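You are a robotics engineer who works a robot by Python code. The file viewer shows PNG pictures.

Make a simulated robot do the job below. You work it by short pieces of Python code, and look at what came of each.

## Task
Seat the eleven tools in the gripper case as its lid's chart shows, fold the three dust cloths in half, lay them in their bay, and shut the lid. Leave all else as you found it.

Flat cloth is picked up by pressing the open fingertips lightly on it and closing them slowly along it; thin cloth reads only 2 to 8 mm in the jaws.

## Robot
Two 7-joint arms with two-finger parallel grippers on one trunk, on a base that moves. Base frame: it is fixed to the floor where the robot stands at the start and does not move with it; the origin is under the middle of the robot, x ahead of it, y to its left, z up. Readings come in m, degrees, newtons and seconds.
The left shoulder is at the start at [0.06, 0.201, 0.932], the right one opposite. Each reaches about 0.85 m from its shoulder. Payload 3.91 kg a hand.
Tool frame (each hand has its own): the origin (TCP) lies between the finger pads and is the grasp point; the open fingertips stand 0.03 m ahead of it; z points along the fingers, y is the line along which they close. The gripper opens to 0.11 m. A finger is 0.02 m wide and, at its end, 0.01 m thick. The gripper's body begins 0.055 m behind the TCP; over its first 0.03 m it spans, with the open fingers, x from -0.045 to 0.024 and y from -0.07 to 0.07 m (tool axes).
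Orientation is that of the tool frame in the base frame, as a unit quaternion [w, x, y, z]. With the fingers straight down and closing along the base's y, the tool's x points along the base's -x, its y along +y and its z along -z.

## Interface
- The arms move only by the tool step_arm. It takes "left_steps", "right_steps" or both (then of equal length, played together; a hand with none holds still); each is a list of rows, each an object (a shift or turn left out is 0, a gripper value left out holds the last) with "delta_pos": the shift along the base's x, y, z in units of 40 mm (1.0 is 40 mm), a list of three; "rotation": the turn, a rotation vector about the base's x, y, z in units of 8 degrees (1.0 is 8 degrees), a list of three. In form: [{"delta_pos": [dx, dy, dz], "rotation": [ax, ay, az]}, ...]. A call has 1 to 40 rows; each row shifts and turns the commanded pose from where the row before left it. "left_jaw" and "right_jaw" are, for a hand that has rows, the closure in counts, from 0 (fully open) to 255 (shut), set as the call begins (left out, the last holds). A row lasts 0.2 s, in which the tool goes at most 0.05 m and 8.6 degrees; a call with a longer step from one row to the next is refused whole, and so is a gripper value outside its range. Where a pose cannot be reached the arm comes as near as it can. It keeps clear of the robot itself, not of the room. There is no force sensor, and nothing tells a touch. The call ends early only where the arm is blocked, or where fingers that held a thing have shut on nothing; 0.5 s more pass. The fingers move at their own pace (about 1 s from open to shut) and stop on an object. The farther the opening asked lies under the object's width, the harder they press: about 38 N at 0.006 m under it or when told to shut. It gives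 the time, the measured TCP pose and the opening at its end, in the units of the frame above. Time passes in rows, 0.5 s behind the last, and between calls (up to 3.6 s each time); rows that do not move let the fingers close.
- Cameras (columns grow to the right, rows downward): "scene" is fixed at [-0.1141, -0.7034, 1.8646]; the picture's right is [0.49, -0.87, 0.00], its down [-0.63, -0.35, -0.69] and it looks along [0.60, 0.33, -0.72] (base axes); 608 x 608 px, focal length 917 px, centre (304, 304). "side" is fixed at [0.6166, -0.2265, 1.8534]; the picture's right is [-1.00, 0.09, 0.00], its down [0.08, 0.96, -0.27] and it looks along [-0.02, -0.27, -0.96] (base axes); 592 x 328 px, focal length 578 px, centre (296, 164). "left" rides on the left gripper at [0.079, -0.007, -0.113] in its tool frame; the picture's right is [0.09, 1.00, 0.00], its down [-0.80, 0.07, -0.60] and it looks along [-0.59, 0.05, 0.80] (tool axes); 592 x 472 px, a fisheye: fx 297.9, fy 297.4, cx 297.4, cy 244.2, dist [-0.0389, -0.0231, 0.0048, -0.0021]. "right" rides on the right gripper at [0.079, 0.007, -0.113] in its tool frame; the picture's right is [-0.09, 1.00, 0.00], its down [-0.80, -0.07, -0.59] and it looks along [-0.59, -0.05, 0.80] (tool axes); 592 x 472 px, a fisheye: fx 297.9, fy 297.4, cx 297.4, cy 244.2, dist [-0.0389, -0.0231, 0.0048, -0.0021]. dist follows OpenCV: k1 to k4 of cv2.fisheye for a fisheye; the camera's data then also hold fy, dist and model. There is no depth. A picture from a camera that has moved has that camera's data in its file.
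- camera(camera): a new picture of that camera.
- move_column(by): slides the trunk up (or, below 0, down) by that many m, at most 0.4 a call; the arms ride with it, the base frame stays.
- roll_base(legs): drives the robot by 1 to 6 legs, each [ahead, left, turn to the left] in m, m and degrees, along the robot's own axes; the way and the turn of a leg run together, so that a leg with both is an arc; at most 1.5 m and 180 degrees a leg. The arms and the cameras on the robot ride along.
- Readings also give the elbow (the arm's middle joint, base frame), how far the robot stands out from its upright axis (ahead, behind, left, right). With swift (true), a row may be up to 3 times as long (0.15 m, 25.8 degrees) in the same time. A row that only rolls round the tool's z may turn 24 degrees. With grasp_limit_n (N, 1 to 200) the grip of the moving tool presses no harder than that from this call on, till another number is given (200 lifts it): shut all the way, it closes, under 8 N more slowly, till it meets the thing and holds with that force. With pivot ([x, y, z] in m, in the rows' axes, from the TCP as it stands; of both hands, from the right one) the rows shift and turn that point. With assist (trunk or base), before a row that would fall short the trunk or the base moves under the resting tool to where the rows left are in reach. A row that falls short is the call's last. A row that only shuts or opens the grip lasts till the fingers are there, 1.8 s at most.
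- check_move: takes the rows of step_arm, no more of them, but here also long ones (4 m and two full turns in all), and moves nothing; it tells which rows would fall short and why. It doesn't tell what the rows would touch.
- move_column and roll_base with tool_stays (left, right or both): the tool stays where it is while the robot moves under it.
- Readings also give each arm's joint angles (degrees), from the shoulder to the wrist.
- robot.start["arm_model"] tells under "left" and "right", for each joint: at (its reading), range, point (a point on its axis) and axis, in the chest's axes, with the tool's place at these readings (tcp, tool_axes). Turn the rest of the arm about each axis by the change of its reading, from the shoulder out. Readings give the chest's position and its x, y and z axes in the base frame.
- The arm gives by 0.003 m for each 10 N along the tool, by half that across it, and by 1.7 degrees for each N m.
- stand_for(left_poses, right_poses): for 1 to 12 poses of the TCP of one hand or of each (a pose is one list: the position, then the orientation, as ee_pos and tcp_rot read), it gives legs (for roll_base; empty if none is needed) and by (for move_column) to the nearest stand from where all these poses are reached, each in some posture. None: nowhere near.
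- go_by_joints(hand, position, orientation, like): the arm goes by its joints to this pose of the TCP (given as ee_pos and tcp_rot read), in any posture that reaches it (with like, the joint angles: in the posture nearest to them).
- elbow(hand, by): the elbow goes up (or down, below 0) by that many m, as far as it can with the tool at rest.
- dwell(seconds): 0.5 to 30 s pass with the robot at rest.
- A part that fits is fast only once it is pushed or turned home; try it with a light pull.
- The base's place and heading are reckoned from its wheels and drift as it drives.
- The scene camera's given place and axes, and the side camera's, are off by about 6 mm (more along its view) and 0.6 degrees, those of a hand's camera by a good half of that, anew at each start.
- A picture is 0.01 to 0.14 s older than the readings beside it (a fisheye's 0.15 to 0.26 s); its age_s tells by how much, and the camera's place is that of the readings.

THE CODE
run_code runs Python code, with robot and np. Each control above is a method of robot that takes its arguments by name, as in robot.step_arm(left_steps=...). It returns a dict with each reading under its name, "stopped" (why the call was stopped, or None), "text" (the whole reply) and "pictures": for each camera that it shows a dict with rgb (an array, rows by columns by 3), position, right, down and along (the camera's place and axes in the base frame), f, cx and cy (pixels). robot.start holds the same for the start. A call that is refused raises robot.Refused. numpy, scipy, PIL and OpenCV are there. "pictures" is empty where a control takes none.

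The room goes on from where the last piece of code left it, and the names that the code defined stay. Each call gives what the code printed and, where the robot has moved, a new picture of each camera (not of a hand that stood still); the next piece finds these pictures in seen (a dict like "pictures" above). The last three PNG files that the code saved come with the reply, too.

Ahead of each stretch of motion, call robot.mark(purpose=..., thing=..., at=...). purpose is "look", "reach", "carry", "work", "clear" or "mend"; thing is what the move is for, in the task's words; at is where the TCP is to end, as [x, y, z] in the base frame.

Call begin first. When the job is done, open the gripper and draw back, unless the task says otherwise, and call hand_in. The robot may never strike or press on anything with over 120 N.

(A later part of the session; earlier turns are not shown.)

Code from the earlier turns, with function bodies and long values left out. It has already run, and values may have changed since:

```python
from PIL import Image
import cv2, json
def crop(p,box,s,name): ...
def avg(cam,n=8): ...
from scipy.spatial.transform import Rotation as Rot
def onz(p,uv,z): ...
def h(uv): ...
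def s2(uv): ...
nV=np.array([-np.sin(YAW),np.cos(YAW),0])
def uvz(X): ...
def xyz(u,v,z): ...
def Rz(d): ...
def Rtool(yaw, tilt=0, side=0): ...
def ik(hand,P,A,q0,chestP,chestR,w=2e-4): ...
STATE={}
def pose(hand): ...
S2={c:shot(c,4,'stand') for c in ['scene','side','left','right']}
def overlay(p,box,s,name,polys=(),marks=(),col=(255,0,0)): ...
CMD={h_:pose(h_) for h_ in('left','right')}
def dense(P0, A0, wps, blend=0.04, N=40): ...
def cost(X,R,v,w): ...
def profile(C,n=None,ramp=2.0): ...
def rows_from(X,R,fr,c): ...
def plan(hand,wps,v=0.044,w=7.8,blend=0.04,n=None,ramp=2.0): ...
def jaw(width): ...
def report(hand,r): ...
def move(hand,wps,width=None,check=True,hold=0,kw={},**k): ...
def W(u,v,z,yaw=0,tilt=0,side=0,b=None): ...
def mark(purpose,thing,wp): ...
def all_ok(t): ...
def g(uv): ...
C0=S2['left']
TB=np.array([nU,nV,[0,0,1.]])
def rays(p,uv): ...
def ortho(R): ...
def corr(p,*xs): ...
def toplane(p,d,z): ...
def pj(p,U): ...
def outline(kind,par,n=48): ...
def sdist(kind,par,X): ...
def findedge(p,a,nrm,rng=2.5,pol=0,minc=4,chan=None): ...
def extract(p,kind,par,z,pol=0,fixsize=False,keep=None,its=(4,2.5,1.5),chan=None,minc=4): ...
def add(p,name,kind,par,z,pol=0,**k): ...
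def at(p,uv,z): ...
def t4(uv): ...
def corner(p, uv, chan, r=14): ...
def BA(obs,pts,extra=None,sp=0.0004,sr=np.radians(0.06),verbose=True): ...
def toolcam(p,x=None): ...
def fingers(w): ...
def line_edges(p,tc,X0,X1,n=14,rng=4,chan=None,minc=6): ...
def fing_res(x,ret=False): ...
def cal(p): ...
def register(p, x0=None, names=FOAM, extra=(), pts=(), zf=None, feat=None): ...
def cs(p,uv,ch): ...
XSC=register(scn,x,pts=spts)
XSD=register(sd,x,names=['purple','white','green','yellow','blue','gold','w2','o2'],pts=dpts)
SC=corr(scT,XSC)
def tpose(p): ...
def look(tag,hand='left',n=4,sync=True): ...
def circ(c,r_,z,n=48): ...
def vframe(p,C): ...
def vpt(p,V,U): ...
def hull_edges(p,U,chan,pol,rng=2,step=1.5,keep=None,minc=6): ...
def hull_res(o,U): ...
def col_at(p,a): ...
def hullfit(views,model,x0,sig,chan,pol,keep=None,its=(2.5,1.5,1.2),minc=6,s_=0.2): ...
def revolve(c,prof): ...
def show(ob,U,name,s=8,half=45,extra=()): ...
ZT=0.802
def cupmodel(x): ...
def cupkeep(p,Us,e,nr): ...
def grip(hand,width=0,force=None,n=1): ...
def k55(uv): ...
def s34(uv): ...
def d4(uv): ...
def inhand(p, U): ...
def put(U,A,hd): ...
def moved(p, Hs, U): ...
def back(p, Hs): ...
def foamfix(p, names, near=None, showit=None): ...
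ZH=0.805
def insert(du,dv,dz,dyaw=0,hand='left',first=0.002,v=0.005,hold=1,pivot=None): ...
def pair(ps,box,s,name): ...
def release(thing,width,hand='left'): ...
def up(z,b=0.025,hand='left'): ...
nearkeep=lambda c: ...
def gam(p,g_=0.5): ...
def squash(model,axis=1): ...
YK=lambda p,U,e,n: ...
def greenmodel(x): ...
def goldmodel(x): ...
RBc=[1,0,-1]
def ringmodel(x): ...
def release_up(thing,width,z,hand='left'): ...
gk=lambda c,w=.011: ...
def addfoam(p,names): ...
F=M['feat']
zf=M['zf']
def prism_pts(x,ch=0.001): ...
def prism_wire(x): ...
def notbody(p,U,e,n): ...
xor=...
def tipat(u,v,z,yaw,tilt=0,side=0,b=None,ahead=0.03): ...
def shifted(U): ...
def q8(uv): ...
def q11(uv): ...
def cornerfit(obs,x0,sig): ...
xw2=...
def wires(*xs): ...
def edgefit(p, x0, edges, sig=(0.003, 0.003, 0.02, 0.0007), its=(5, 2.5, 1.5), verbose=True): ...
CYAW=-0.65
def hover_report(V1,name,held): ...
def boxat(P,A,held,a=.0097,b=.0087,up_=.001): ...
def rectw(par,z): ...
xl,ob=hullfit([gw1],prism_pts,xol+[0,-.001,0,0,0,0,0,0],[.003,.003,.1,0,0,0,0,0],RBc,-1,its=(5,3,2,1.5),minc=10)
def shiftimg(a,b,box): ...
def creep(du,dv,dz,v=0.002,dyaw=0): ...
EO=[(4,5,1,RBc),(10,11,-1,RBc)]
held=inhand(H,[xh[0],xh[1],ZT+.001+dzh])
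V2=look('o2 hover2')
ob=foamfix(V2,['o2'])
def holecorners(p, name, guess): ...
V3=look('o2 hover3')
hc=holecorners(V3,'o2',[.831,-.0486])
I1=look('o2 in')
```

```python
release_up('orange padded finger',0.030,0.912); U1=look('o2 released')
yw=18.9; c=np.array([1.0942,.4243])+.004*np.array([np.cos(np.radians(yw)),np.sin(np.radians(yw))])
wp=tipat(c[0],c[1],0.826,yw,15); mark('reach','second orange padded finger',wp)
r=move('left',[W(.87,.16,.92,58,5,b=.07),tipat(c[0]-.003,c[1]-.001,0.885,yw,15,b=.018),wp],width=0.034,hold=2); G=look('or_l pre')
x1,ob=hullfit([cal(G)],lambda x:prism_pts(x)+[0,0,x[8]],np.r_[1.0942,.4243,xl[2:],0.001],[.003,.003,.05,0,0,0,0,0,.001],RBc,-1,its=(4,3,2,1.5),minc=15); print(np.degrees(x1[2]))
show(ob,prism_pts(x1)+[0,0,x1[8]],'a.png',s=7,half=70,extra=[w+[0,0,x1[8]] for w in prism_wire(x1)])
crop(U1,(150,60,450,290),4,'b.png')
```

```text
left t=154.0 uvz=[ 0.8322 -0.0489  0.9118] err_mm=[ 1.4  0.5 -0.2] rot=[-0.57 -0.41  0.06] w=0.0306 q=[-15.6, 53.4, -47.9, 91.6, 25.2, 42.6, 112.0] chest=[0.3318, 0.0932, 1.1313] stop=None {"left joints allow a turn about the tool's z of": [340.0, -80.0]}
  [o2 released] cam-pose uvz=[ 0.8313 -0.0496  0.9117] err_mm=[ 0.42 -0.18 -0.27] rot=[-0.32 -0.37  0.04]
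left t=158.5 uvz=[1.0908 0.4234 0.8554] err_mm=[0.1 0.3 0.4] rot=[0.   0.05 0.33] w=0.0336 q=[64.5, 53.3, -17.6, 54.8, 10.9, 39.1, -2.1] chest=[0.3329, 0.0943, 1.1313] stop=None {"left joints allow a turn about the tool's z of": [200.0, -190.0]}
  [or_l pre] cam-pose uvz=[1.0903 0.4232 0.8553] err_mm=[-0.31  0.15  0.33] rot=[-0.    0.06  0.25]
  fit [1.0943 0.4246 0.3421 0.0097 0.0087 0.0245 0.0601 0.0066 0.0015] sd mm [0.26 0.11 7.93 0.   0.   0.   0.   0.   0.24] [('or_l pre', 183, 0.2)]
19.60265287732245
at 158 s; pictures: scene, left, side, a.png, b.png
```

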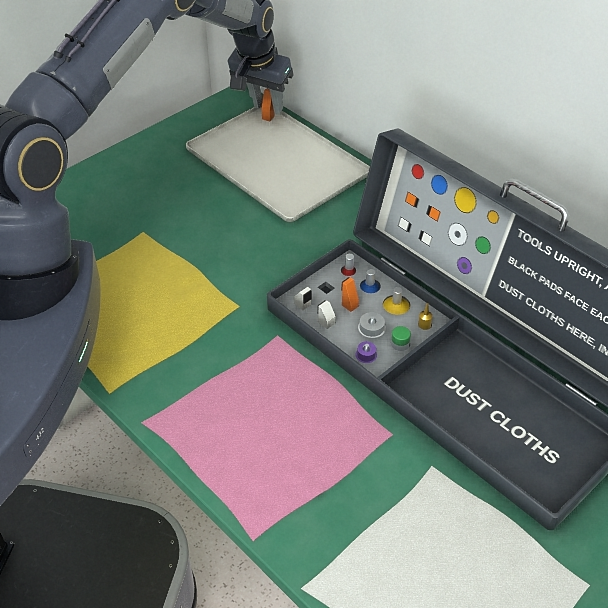

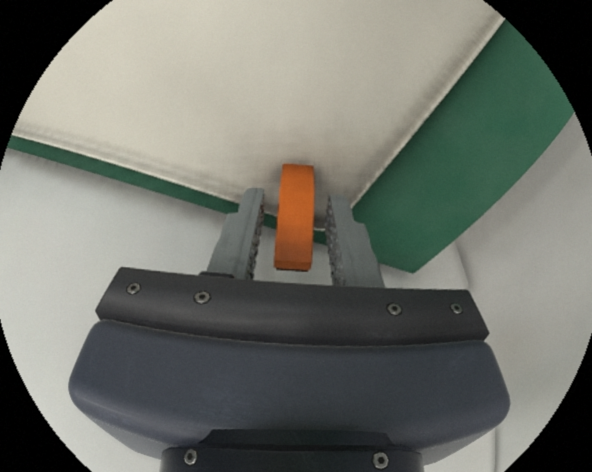

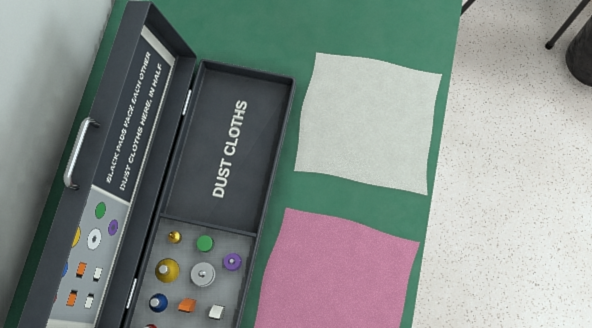

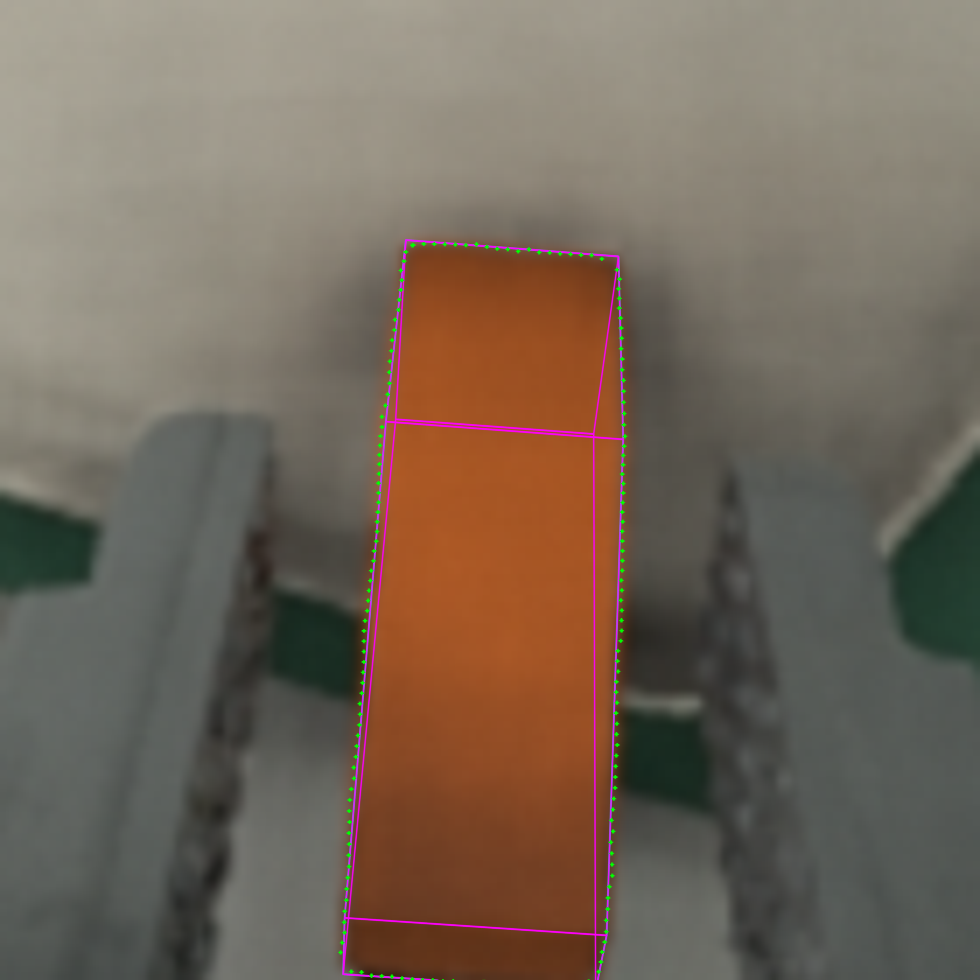

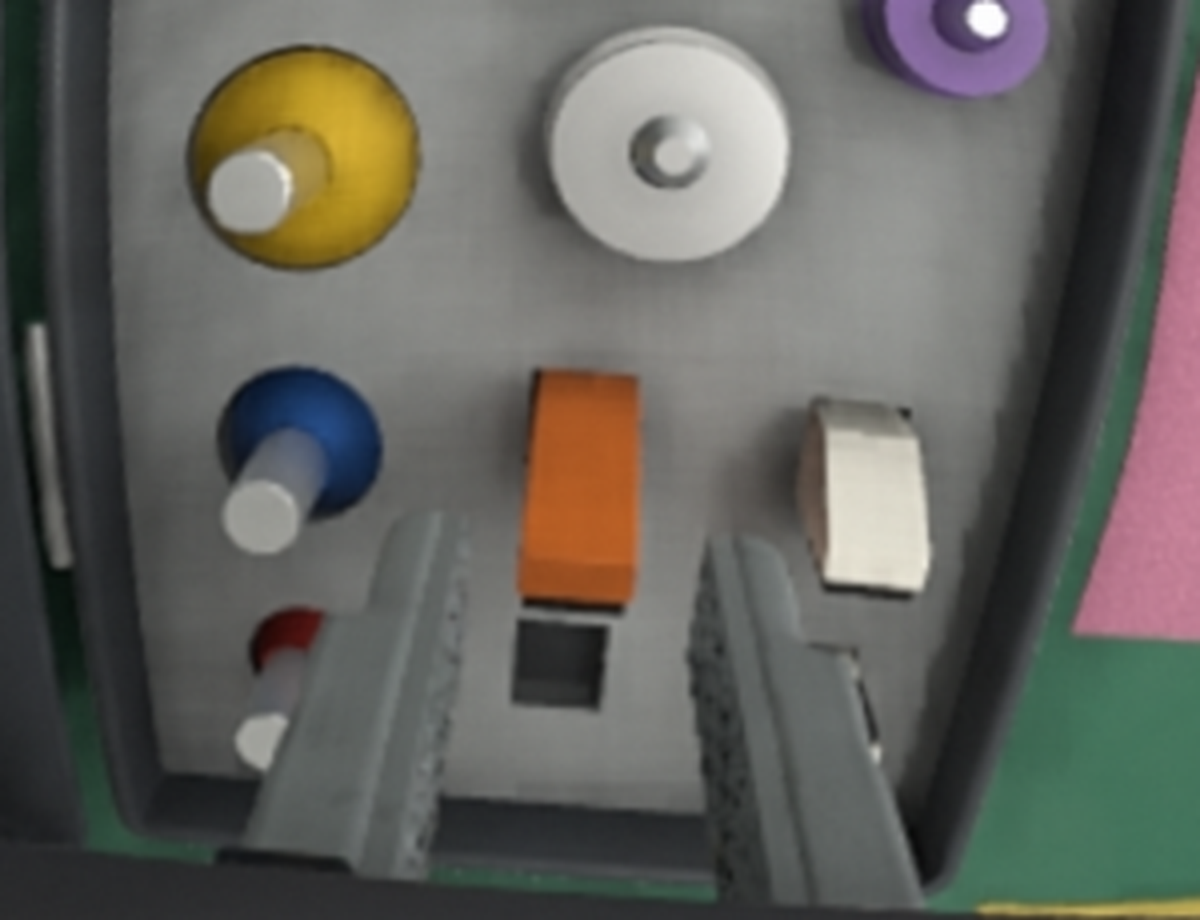

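```python
r=grip('left',0,12); H=look('or_l held')
q=cal(H); q['position']=q['position']-np.array([0,0,.0013])
xh,dzh=edgefit(q,x1[:8],EO,sig=(.003,.003,.02,.0003),its=(3,2,1.5))
held=inhand(H,[xh[0],xh[1],ZT+.0013+dzh]); print(held); held[1]=0.0001
assert 0.016<STATE['left_gripper_width']<0.019
AH=tpose(H)[1]; hyaw=np.degrees(np.arctan2(*(TB@AH[:,1])[[1,0]]))-90; tiltH=np.degrees(np.arcsin(-AH[2,0])); print(hyaw,tiltH)
A_=Rtool(-90+CYAW,tiltH); wp=put(np.r_[F['o1'][:2]+[-.0003,-.0008],zf+.008],A_,held); mark('carry','second orange padded finger',put(np.r_[F['o1'][:2],ZH],A_,held))
P,A=CMD['left']
r=move('left',[(P+xyz(-.003,0,.05),A,.02),W(.95,.27,.925,-35,15,b=.08),W(.845,.11,.92,-80,15,b=.05),(np.r_[wp[0][:2],.91],A_,.015),wp],hold=2)
V1=look('o1 hover')
def boxat2(P,A,held,a=.0097,b=.0087,up_=.001):
    Rl=Rot.from_euler('y',tiltH,degrees=True).as_matrix(); Ao=A@(AH.T@Rtool(hyaw))
    return [P+A@held+Ao@np.array([sx*a,sy*b,-up_]) for sx,sy in[(1,1),(1,-1),(-1,-1),(-1,1),(1,1)]]
Bm=hover_report(V1,'o1',held)
hc=holecorners(V1,'o1',F['o1'][:2]+[-.0003,-.0005])
edgefit(back(V1,H),xh,EO,sig=(.003,.003,.02,.0003),its=(3,2,1.5))
overlay(cal(V1),(255,140,335,200),14,'a.png',[rectw(np.r_[hc,F['o1'][2:]],zf),boxat2(*tpose(V1),held)])
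```

```text
left t=160.2 uvz=[1.091  0.4232 0.8548] err_mm=[ 0.7 -0.1 -0.5] rot=[ 0.11  0.24 -0.01] w=0.0175 q=[64.4, 53.5, -17.8, 54.4, 10.8, 39.6, -1.8] chest=[0.333, 0.0943, 1.1313] stop=None {"left joints allow a turn about the tool's z of": [200.0, -190.0]}
  [or_l held] cam-pose uvz=[1.0906 0.423  0.8546] err_mm=[ 0.23 -0.25 -0.7 ] rot=[0.07 0.33 0.02]
  edgefit [1.0947 0.4247] yaw 19.58 dz -0.87 [(4, 5, 14, 0.07), (10, 11, 14, -0.07)]
[0.0089 0.0001 0.0516]
19.171432307119773 14.654420542014144
left t=165.1 uvz=[0.8334 0.0102 0.8746] err_mm=[ 0.3  0.9 -0. ] rot=[-0.09  0.48  0.03] w=0.0175 q=[33.0, 39.3, 4.7, 104.9, -18.8, 20.7, -49.0] chest=[0.3322, 0.0936, 1.1313] stop=None {"left joints allow a turn about the tool's z of": [160.0, -290.0]}
  [o1 hover] cam-pose uvz=[0.834  0.0094 0.8747] err_mm=[0.89 0.19 0.11] rot=[-0.32  0.43  0.04]
bottom [0.8337 0.0047 0.8226] hand yaw -90.5 map [0.8335 0.0056]
  hole [0.8341 0.0059] width 0.01858
  edgefit [1.0945 0.4247] yaw 19.33 dz 0.47 [(4, 5, 14, -0.11), (10, 11, 14, 0.08)]
at 165 s; pictures: scene, left, side, a.png
```

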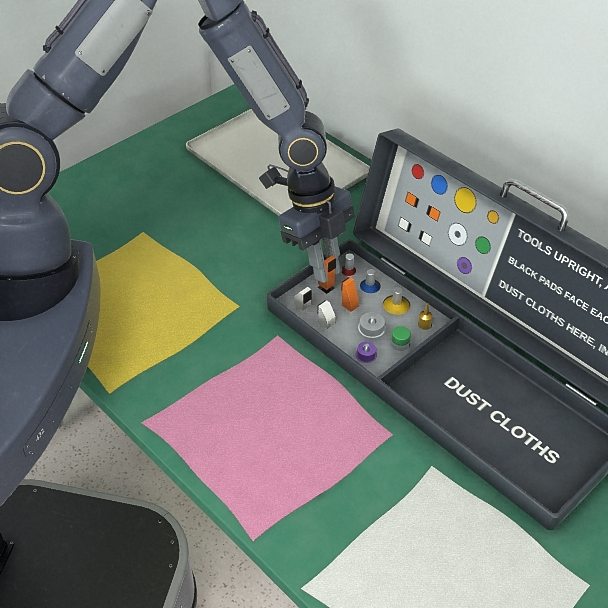

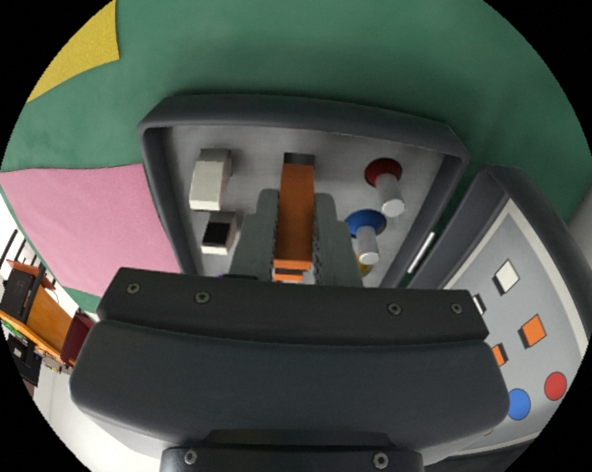

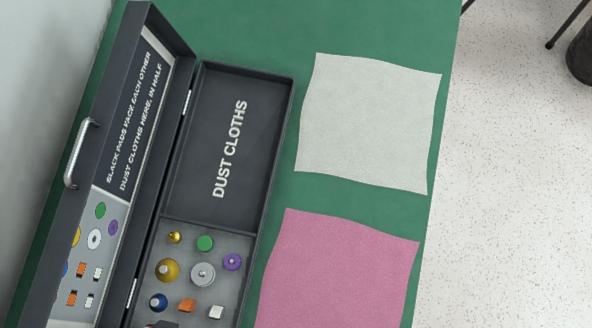

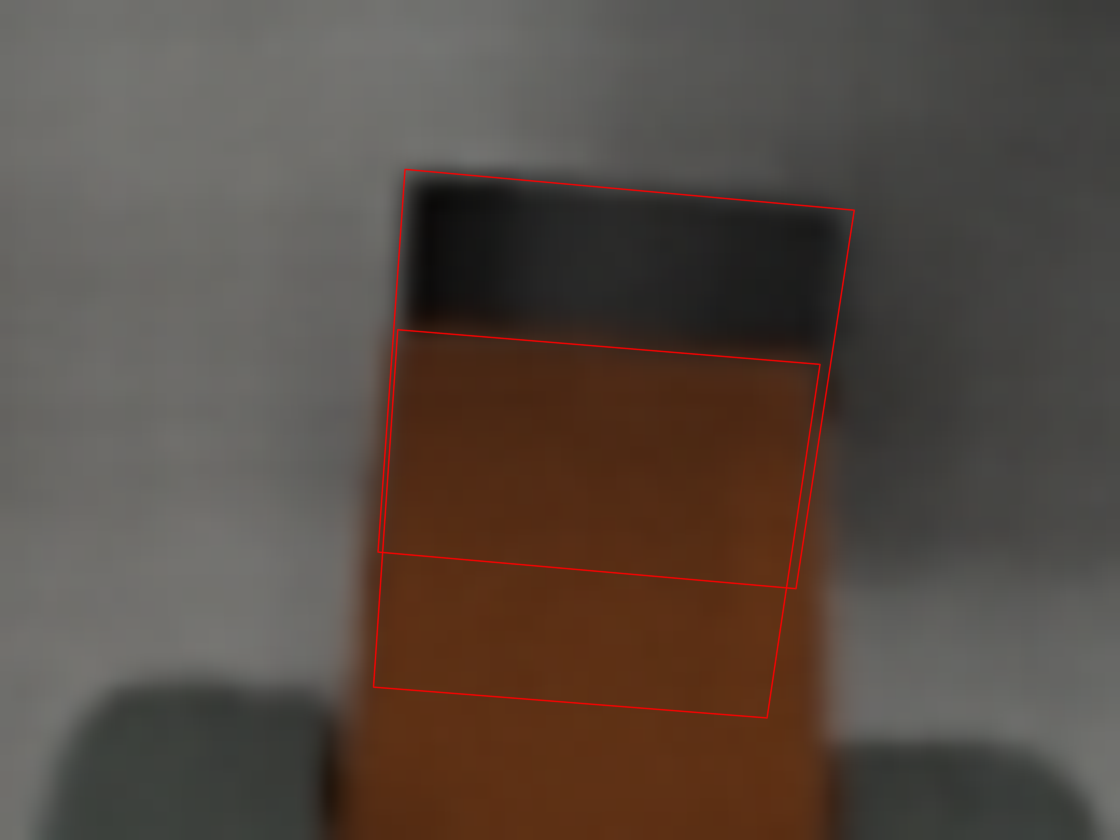

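```python
r=creep(0.0,0.0006,-0.0062,v=.0025)
V2=look('o1 hover2')
Bm=hover_report(V2,'o1',held)
hc=holecorners(V2,'o1',F['o1'][:2]+[0,-.0003])
overlay(cal(V2),(255,140,335,200),14,'a.png',[rectw(np.r_[hc,F['o1'][2:]],zf),boxat2(*tpose(V2),held)])
```

```text
left t=166.2 uvz=[0.8337 0.0108 0.8691] err_mm=[-0.3  0.8  0.6] rot=[ 0.07 -0.18  0.1 ] w=0.0175 q=[33.2, 40.1, 4.5, 104.7, -19.0, 20.0, -49.2] chest=[0.3323, 0.0936, 1.1313] stop=None {"left joints allow a turn about the tool's z of": [160.0, -290.0]}
  [o1 hover2] cam-pose uvz=[0.8342 0.01   0.8692] err_mm=[ 0.16 -0.    0.68] rot=[-0.04 -0.04 -0.  ]
bottom [0.8339 0.0053 0.8171] hand yaw -90.51 map [0.8335 0.0056]
  hole [0.8339 0.0046] width 0.01932
at 166 s; pictures: scene, left, side, a.png
```

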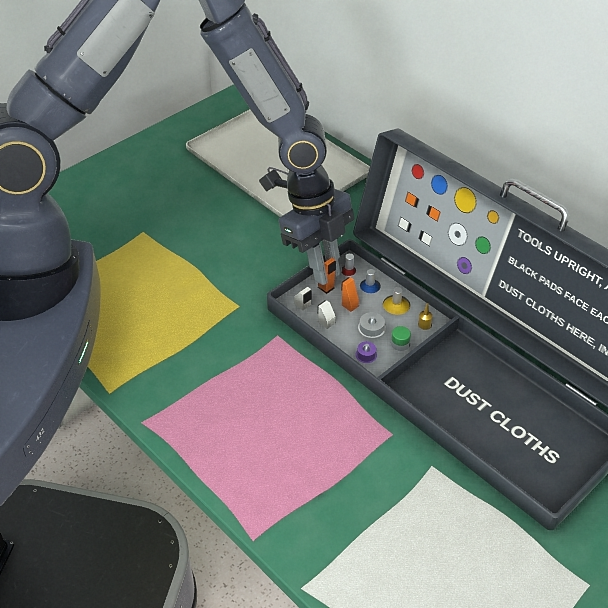

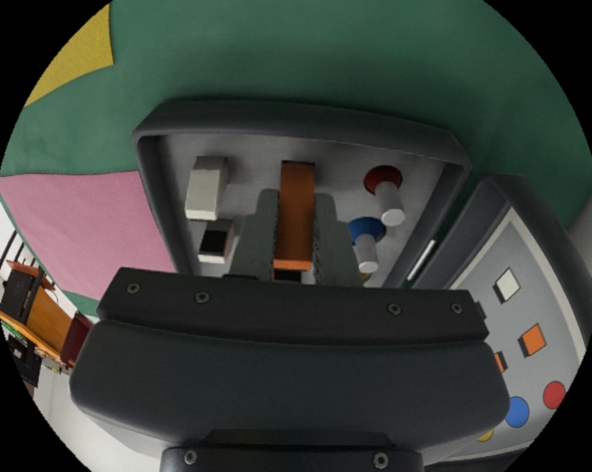

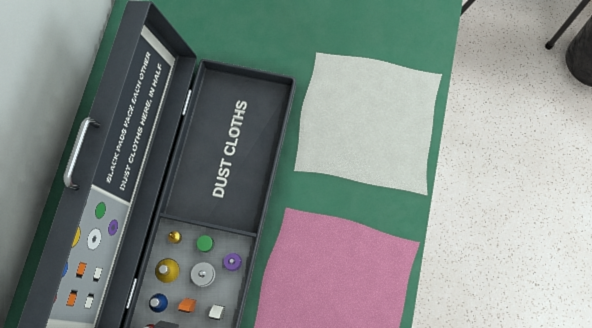

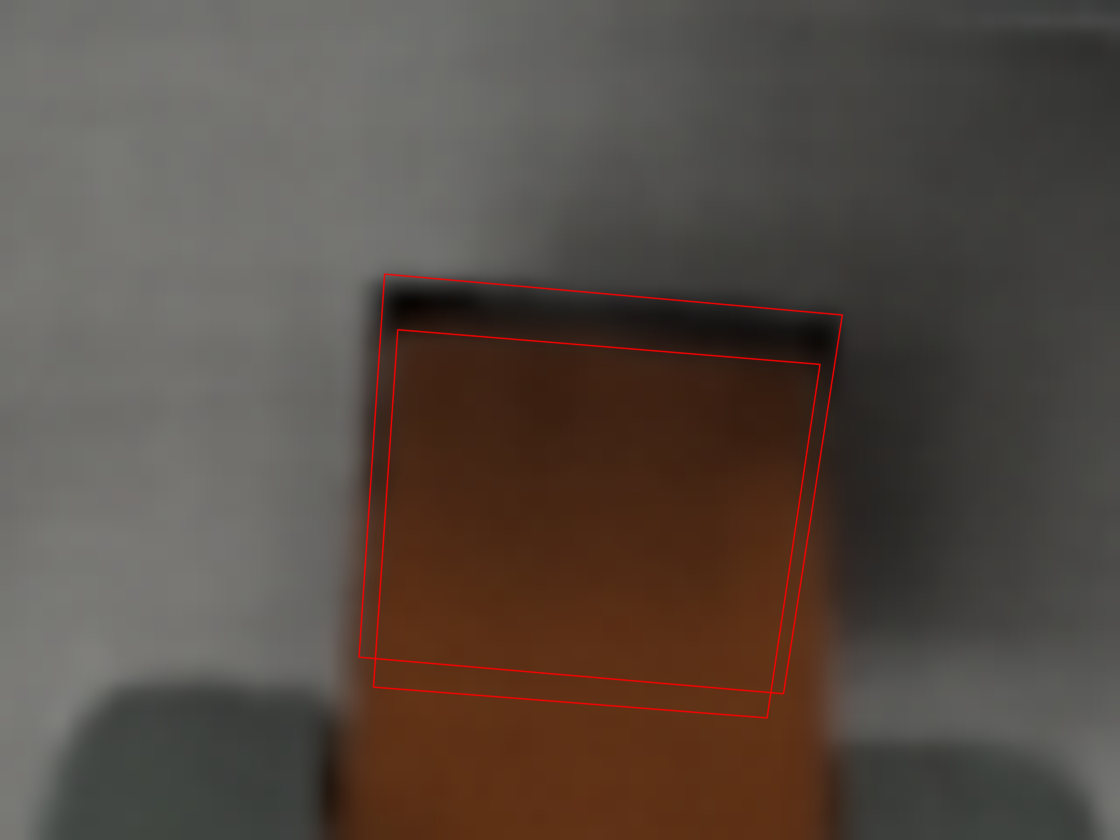

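```python
r=insert(0,-0.0006,ZH+.0006-0.8171,first=0.001,v=0.003)
I1=look('o1 in')
hover_report(I1,'o1',held)
pair([V2,I1],(250,150,345,280),7,'a.png')
```

```text
left t=167.7 uvz=[0.8335 0.0096 0.8574] err_mm=[-0.7  0.2 -0.3] rot=[ 0.14 -0.   -0.01] w=0.0175 q=[33.1, 41.9, 4.1, 104.1, -19.3, 18.7, -49.1] chest=[0.3323, 0.0936, 1.1313] stop=None {"left joints allow a turn about the tool's z of": [160.0, -290.0]}
  [o1 in] cam-pose uvz=[0.8341 0.0088 0.8576] err_mm=[-0.08 -0.64 -0.13] rot=[ 0.02  0.01 -0.03]
bottom [0.8338 0.004  0.8054] hand yaw -90.53 map [0.8335 0.0056]
at 168 s; pictures: scene, left, side, a.png
```

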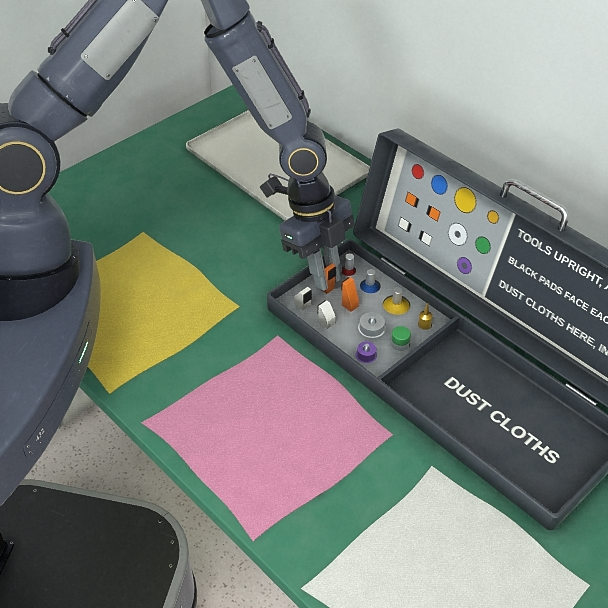

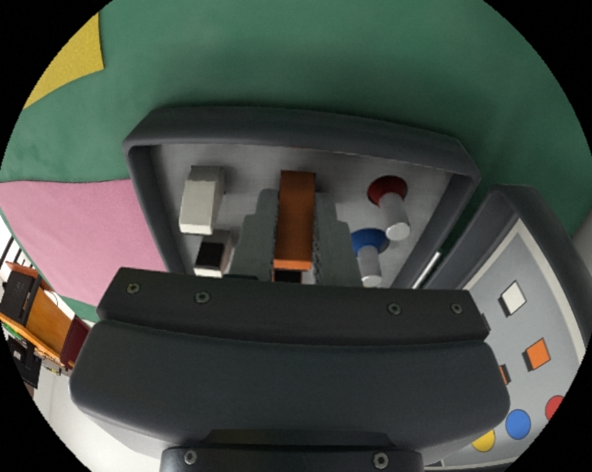

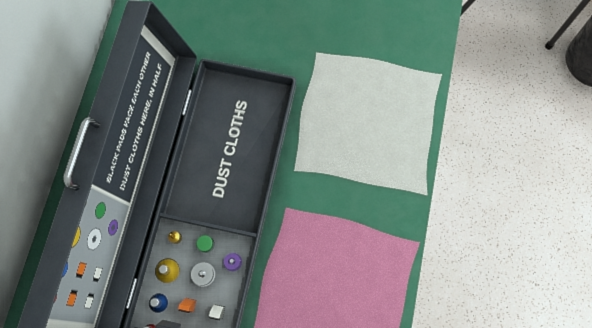

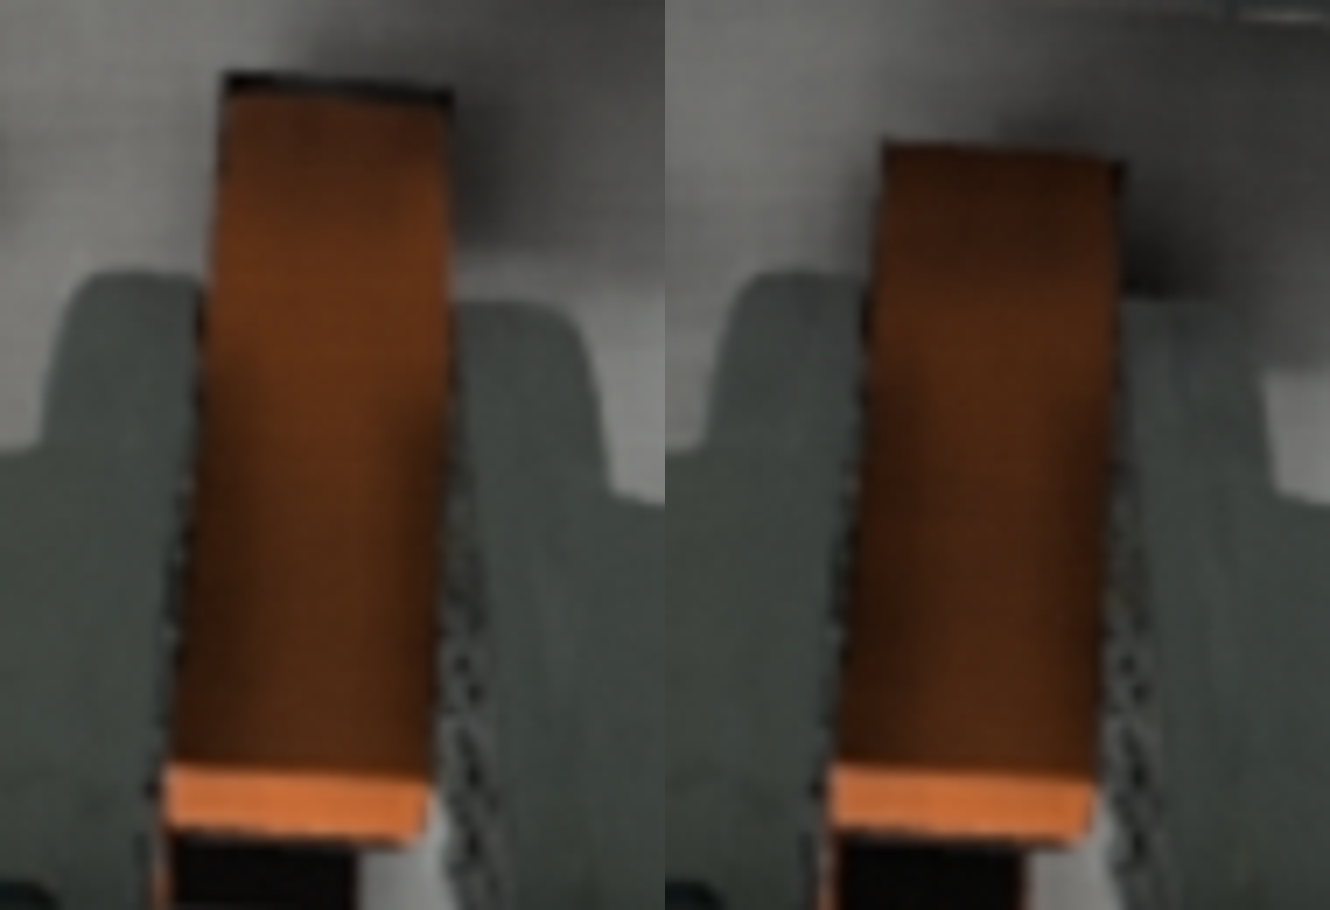

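```python
release_up('second orange padded finger',0.030,0.95); U1=look('all seated')
u1=cal(U1); sn=corr(avg('scene',4),XSC)
dzs=ZH-ZT
def seatw():
    out=[]
    for k,x,yaw in [('o1',xor,-90),('o2',xor,90),('w1',xw2,-90),('w2',xw2,90)]:
        y=x[:8].copy(); y[:2]=F[k][:2]; y[2]=np.radians(yaw+CYAW); y[6]+=0.001*(k[0]=='w'); out+=[w+[0,0,dzs] for w in wires(y)]
    for k in ['red','blue','yellow']: out.append(circ(F[k],.0065,.8433+dzs))
    out+= [circ(F['green'],.0137,.8357+dzs),circ(F['gold'],.0098,.832+dzs),circ(F['white'],.019,zf+.0142),circ(F['purple'],.0138,zf+.0145)]
    return out
overlay(u1,(170,100,440,290),5.5,'a.png',seatw()); overlay(sn,(280,240,450,375),9,'b.png',seatw(),col=(0,255,255))
```

```text
left t=169.9 uvz=[0.8334 0.0093 0.9499] err_mm=[-0.7  0.5 -0.1] rot=[ 0.19 -0.11 -0.04] w=0.0306 q=[31.8, 28.7, 7.5, 105.6, -16.3, 31.0, -48.7] chest=[0.3322, 0.0937, 1.1313] stop=None {"left joints allow a turn about the tool's z of": [160.0, -280.0]}
  [all seated] cam-pose uvz=[0.8338 0.0087 0.9502] err_mm=[-0.3  -0.09  0.16] rot=[0.06 0.03 0.  ]
at 170 s; pictures: scene, left, side, a.png, b.png
```

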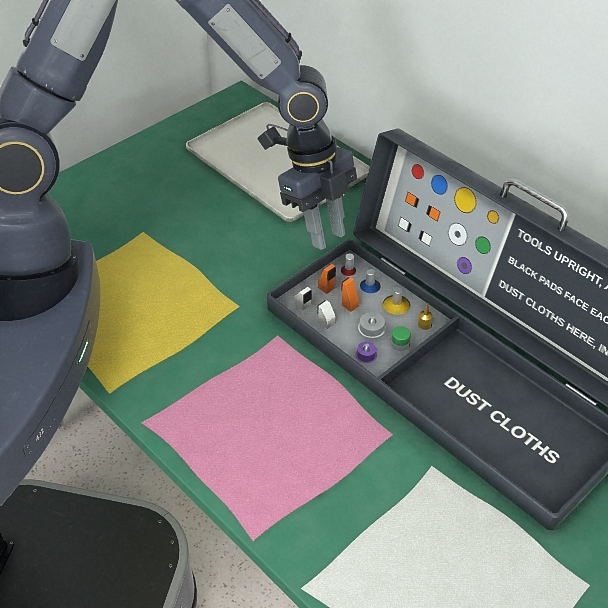

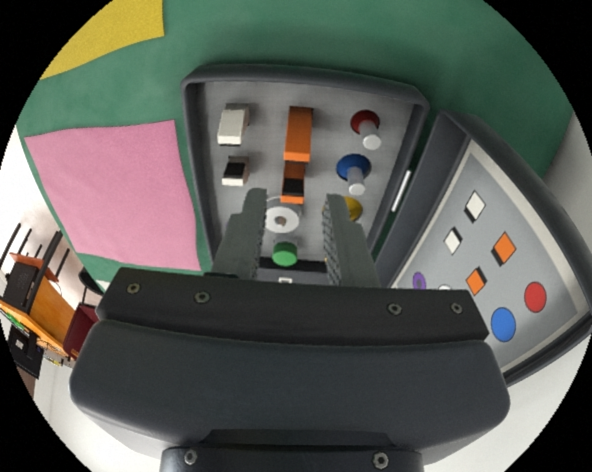

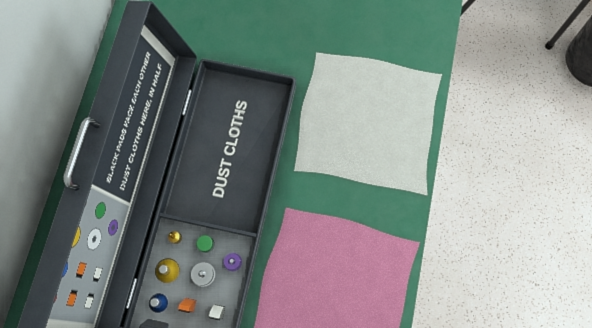

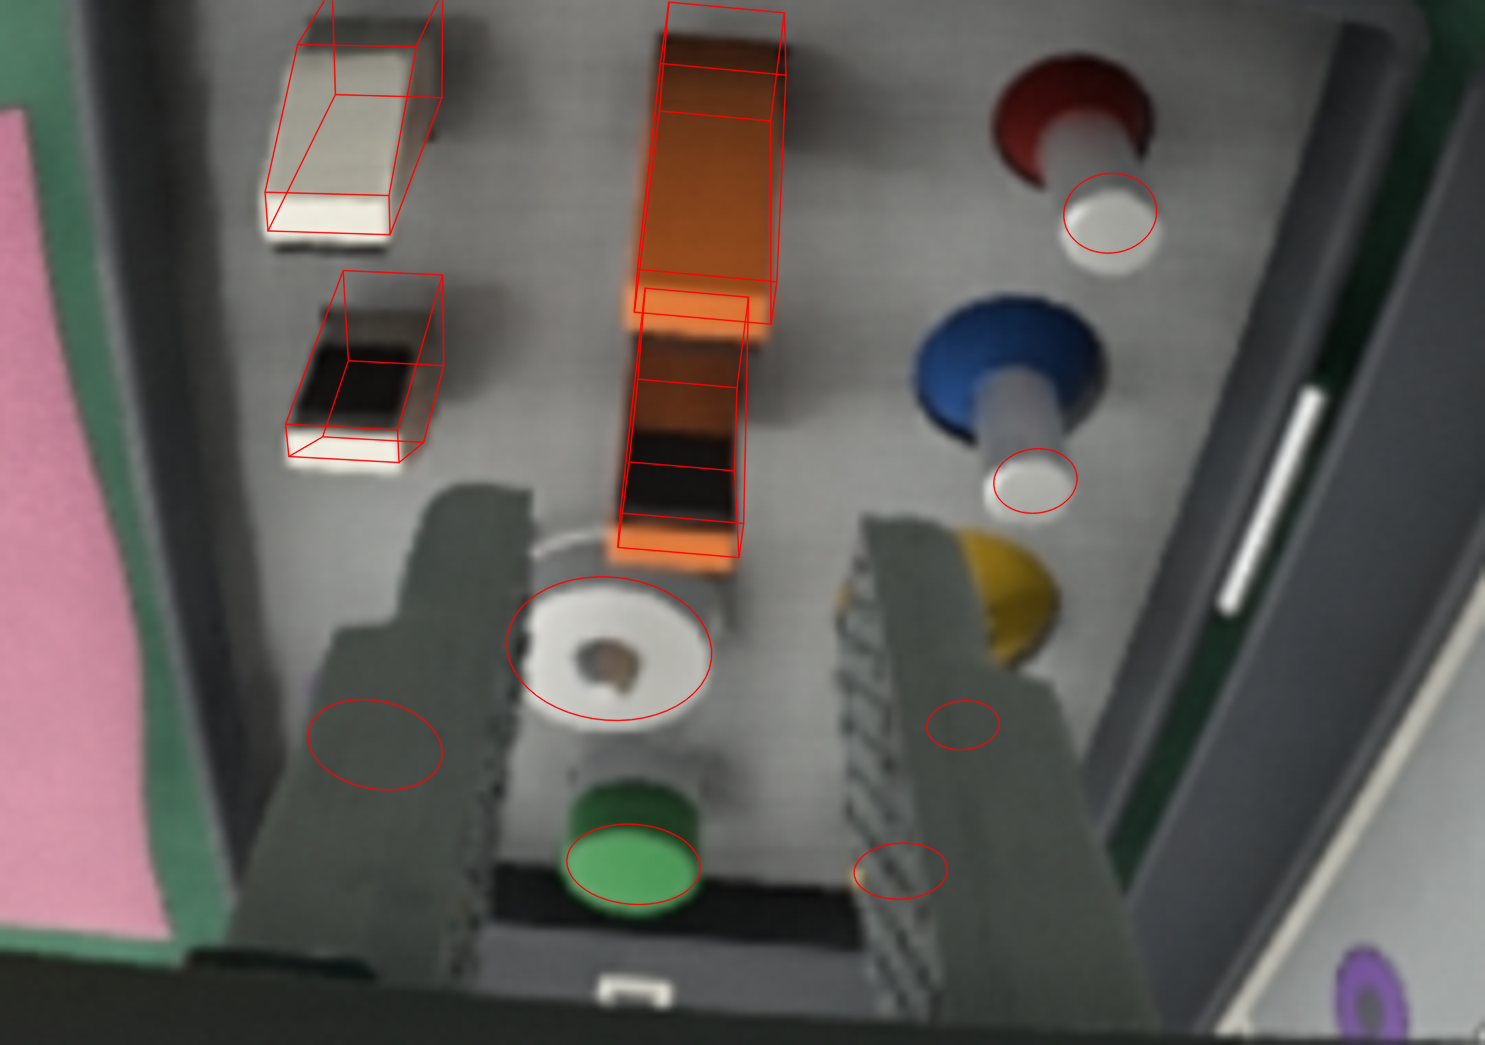

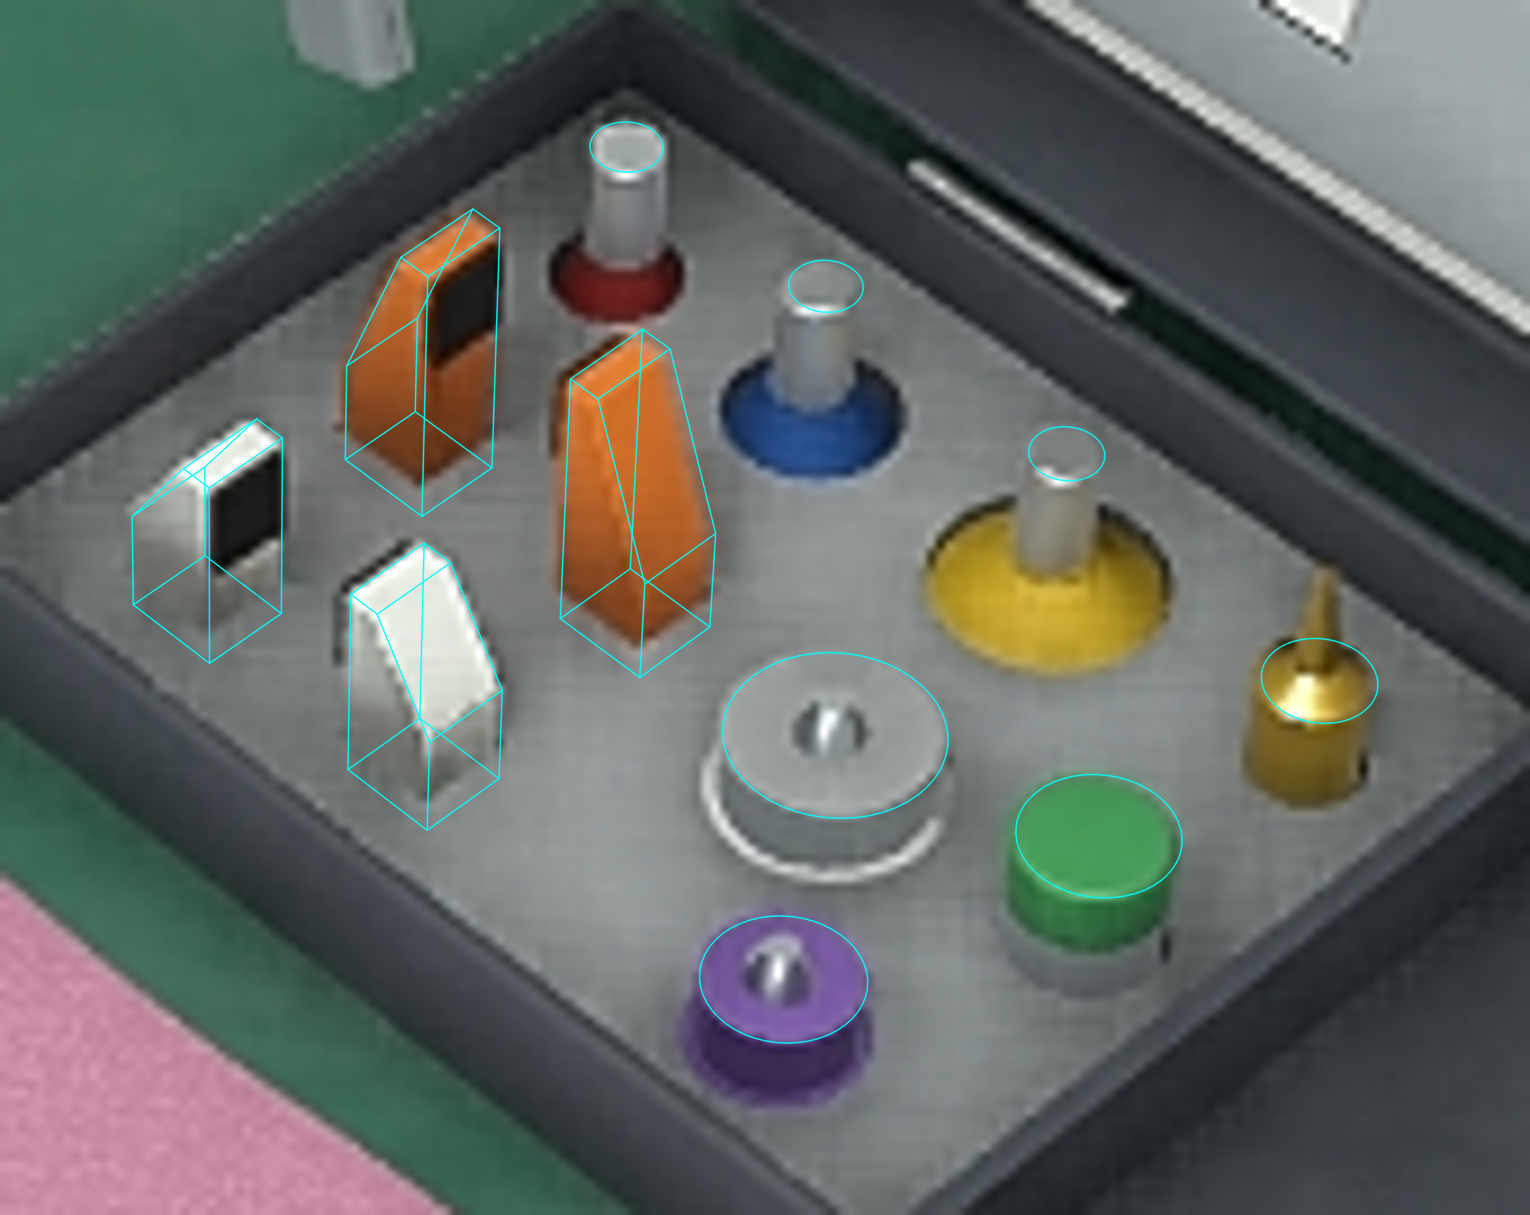

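```python
sdn=corr(avg('side',4),XSD); scS=corr(S2['scene'],XSC); c0=cal(C0)
CL={}
for k,(p,uv,ch) in {'y_nr':(scS,(109,391),[1,0,-.5]),'y_fr':(scS,(239,306),[1,0,-.5]),'y_fl':(SC,s2((288,464)),[1,0,-.5]),'y_nl':(SC,s2((32,611)),[1,0,-.5]),
  'p_nl':(scS,(141,423),[1,0,0]),'p_fl':(scS,(278,336),[1,0,0]),'p_fr':(scS,(392,435),[1,0,0]),'p_nr':(scS,(254,541),[1,0,0]),
  'w_nl':(sdn,h((1068,488)),[1,0,0]),'w_fl':(sdn,h((737,427)),[1,0,0]),'w_fr':(sdn,h((791,131)),[1,0,0]),'w_nr':(sdn,h((1105,185)),[1,0,0])}.items():
    CL[k]=uvz(onz(p,corner(p,uv,ch),0.8004)); print(k,CL[k])
def ortho_view(p,u0,u1,v0,v1,z,res=0.0007):
    us=np.arange(u1,u0,-res); vs=np.arange(v1,v0,-res); Ug,Vg=np.meshgrid(us,vs,indexing='ij')
    a=pj(p,np.stack([Ug,Vg,np.full_like(Ug,z)],-1).reshape(-1,3)).reshape(*Ug.shape,2).astype(np.float32)
    im=cv2.remap(p['rgb'],a[...,0],a[...,1],cv2.INTER_CUBIC)
    for u in np.arange(np.ceil(u0/.05)*.05,u1,.05): y=int((u1-u)/res); cv2.line(im,(0,y),(12,y),(255,0,0),1); cv2.putText(im,f'{u:.2f}',(14,y+4),0,.4,(255,60,60),1)
    for v in np.arange(np.ceil(v0/.05)*.05,v1,.05): x=int((v1-v)/res); cv2.line(im,(x,0),(x,12),(255,0,0),1); cv2.putText(im,f'{v:.2f}',(x-16,24),0,.4,(255,60,60),1)
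    return im
Image.fromarray(ortho_view(sn,.42,1.0,-.65,.40,.8004)).save('a.png'); Image.fromarray(ortho_view(sdn,.42,1.0,-.65,0,.8004)).save('b.png')
def Rlean(yaw,lean): return Rot.from_rotvec(nV*np.radians(-lean)).as_matrix()@Rtool(yaw)
def tipl(u,v,z,yaw,lean=0,b=None): A=Rlean(yaw,lean); return (xyz(u,v,z)-A[:,2]*.03,A)+(() if b is None else (b,))
for zc_ in(1.132,1.03):
  cP=xyz(.21,-.12,zc_); cR=Rz(-17.5); print(zc_)
  for nm,(u,vl,vr,z,ln) in {'yel':(.592,.308,.098,.8,0),'pink':(.588,-.022,-.233,.8,0),'white':(.583,-.354,-.567,.8,0),'far':(.915,-.237,-.447,.95,35),'near':(.80,-.237,-.447,.82,38)}.items():
    ql,el=ik('left',*tipl(u,vl,z,-90,ln),np.array([-10,45,-20,90,0,45,-45.]),cP,cR); qr,er=ik('right',*tipl(u,vr,z,90,ln),np.array([-10,45,20,90,0,45,45.]),cP,cR)
    print('  ',nm,np.round(ql),round(el,3),np.round(qr),round(er,3))
```

```text
y_nr [0.4636 0.0821 0.8004]
y_fr [0.7153 0.0818 0.8004]
y_fl [0.7138 0.3313 0.8004]
y_nl [0.4617 0.3314 0.8004]
p_nl [0.4651 0.0088 0.8004]
p_fl [ 0.7166 -0.0048  0.8004]
p_fr [ 0.705  -0.2536  0.8004]
p_nr [ 0.4539 -0.24    0.8004]
w_nl [ 0.4452 -0.3303  0.8004]
w_fl [ 0.7048 -0.3245  0.8004]
w_fr [ 0.711  -0.5731  0.8004]
w_nr [ 0.4579 -0.5782  0.8004]
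1.132
   yel [  30.   44.   -9.  103.  -25.   24. -104.] 0.0 [-39.  84.  15.  69. -40.  50. -15.] 0.0
   pink [-27.  60. -18. 115. -17.  13. -57.] 0.0 [ -6.  56.   4. 116. -67.  25. -17.] 0.0
   white [-55.  85.  -8.  66.  -5.  46. -33.] 0.0 [ 51.  44.  15. 102. -53.  33. -87.] 0.0
   far [-40.  81. -26.  44. -16.  40. -46.] 0.0 [ 24.  52.  20.  72. -53.  27. -71.] 0.0
   near [-59.  91. -41.  75.  -3.  10. -33.] 0.0 [ -3.  61. -36.  98. -46. -25. -51.] 0.0
1.03
   yel [  22.   29.  -14.  105.  -17.   36. -111.] 0.0 [-40.  73.  19.  71. -38.  59. -16.] 0.0
   pink [-30.  41. -15. 118. -19.  29. -55.] 0.0 [  0.  40.  18. 119. -52.  41. -30.] 0.0
   white [-57.  73.  -8.  68.  -5.  55. -33.] 0.0 [ 51.  29.  19. 104. -39.  43. -97.] 0.0
   far [-41.  73. -24.  39. -16.  51. -51.] 0.0 [ 22.  43.  23.  68. -44.  39. -79.] 0.0
   near [-60.  76. -39.  79. -12.  18. -33.] 0.0 [  1.  41. -23. 102. -65.  -9. -42.] 0.0
at 170 s; pictures: a.png, b.png
```

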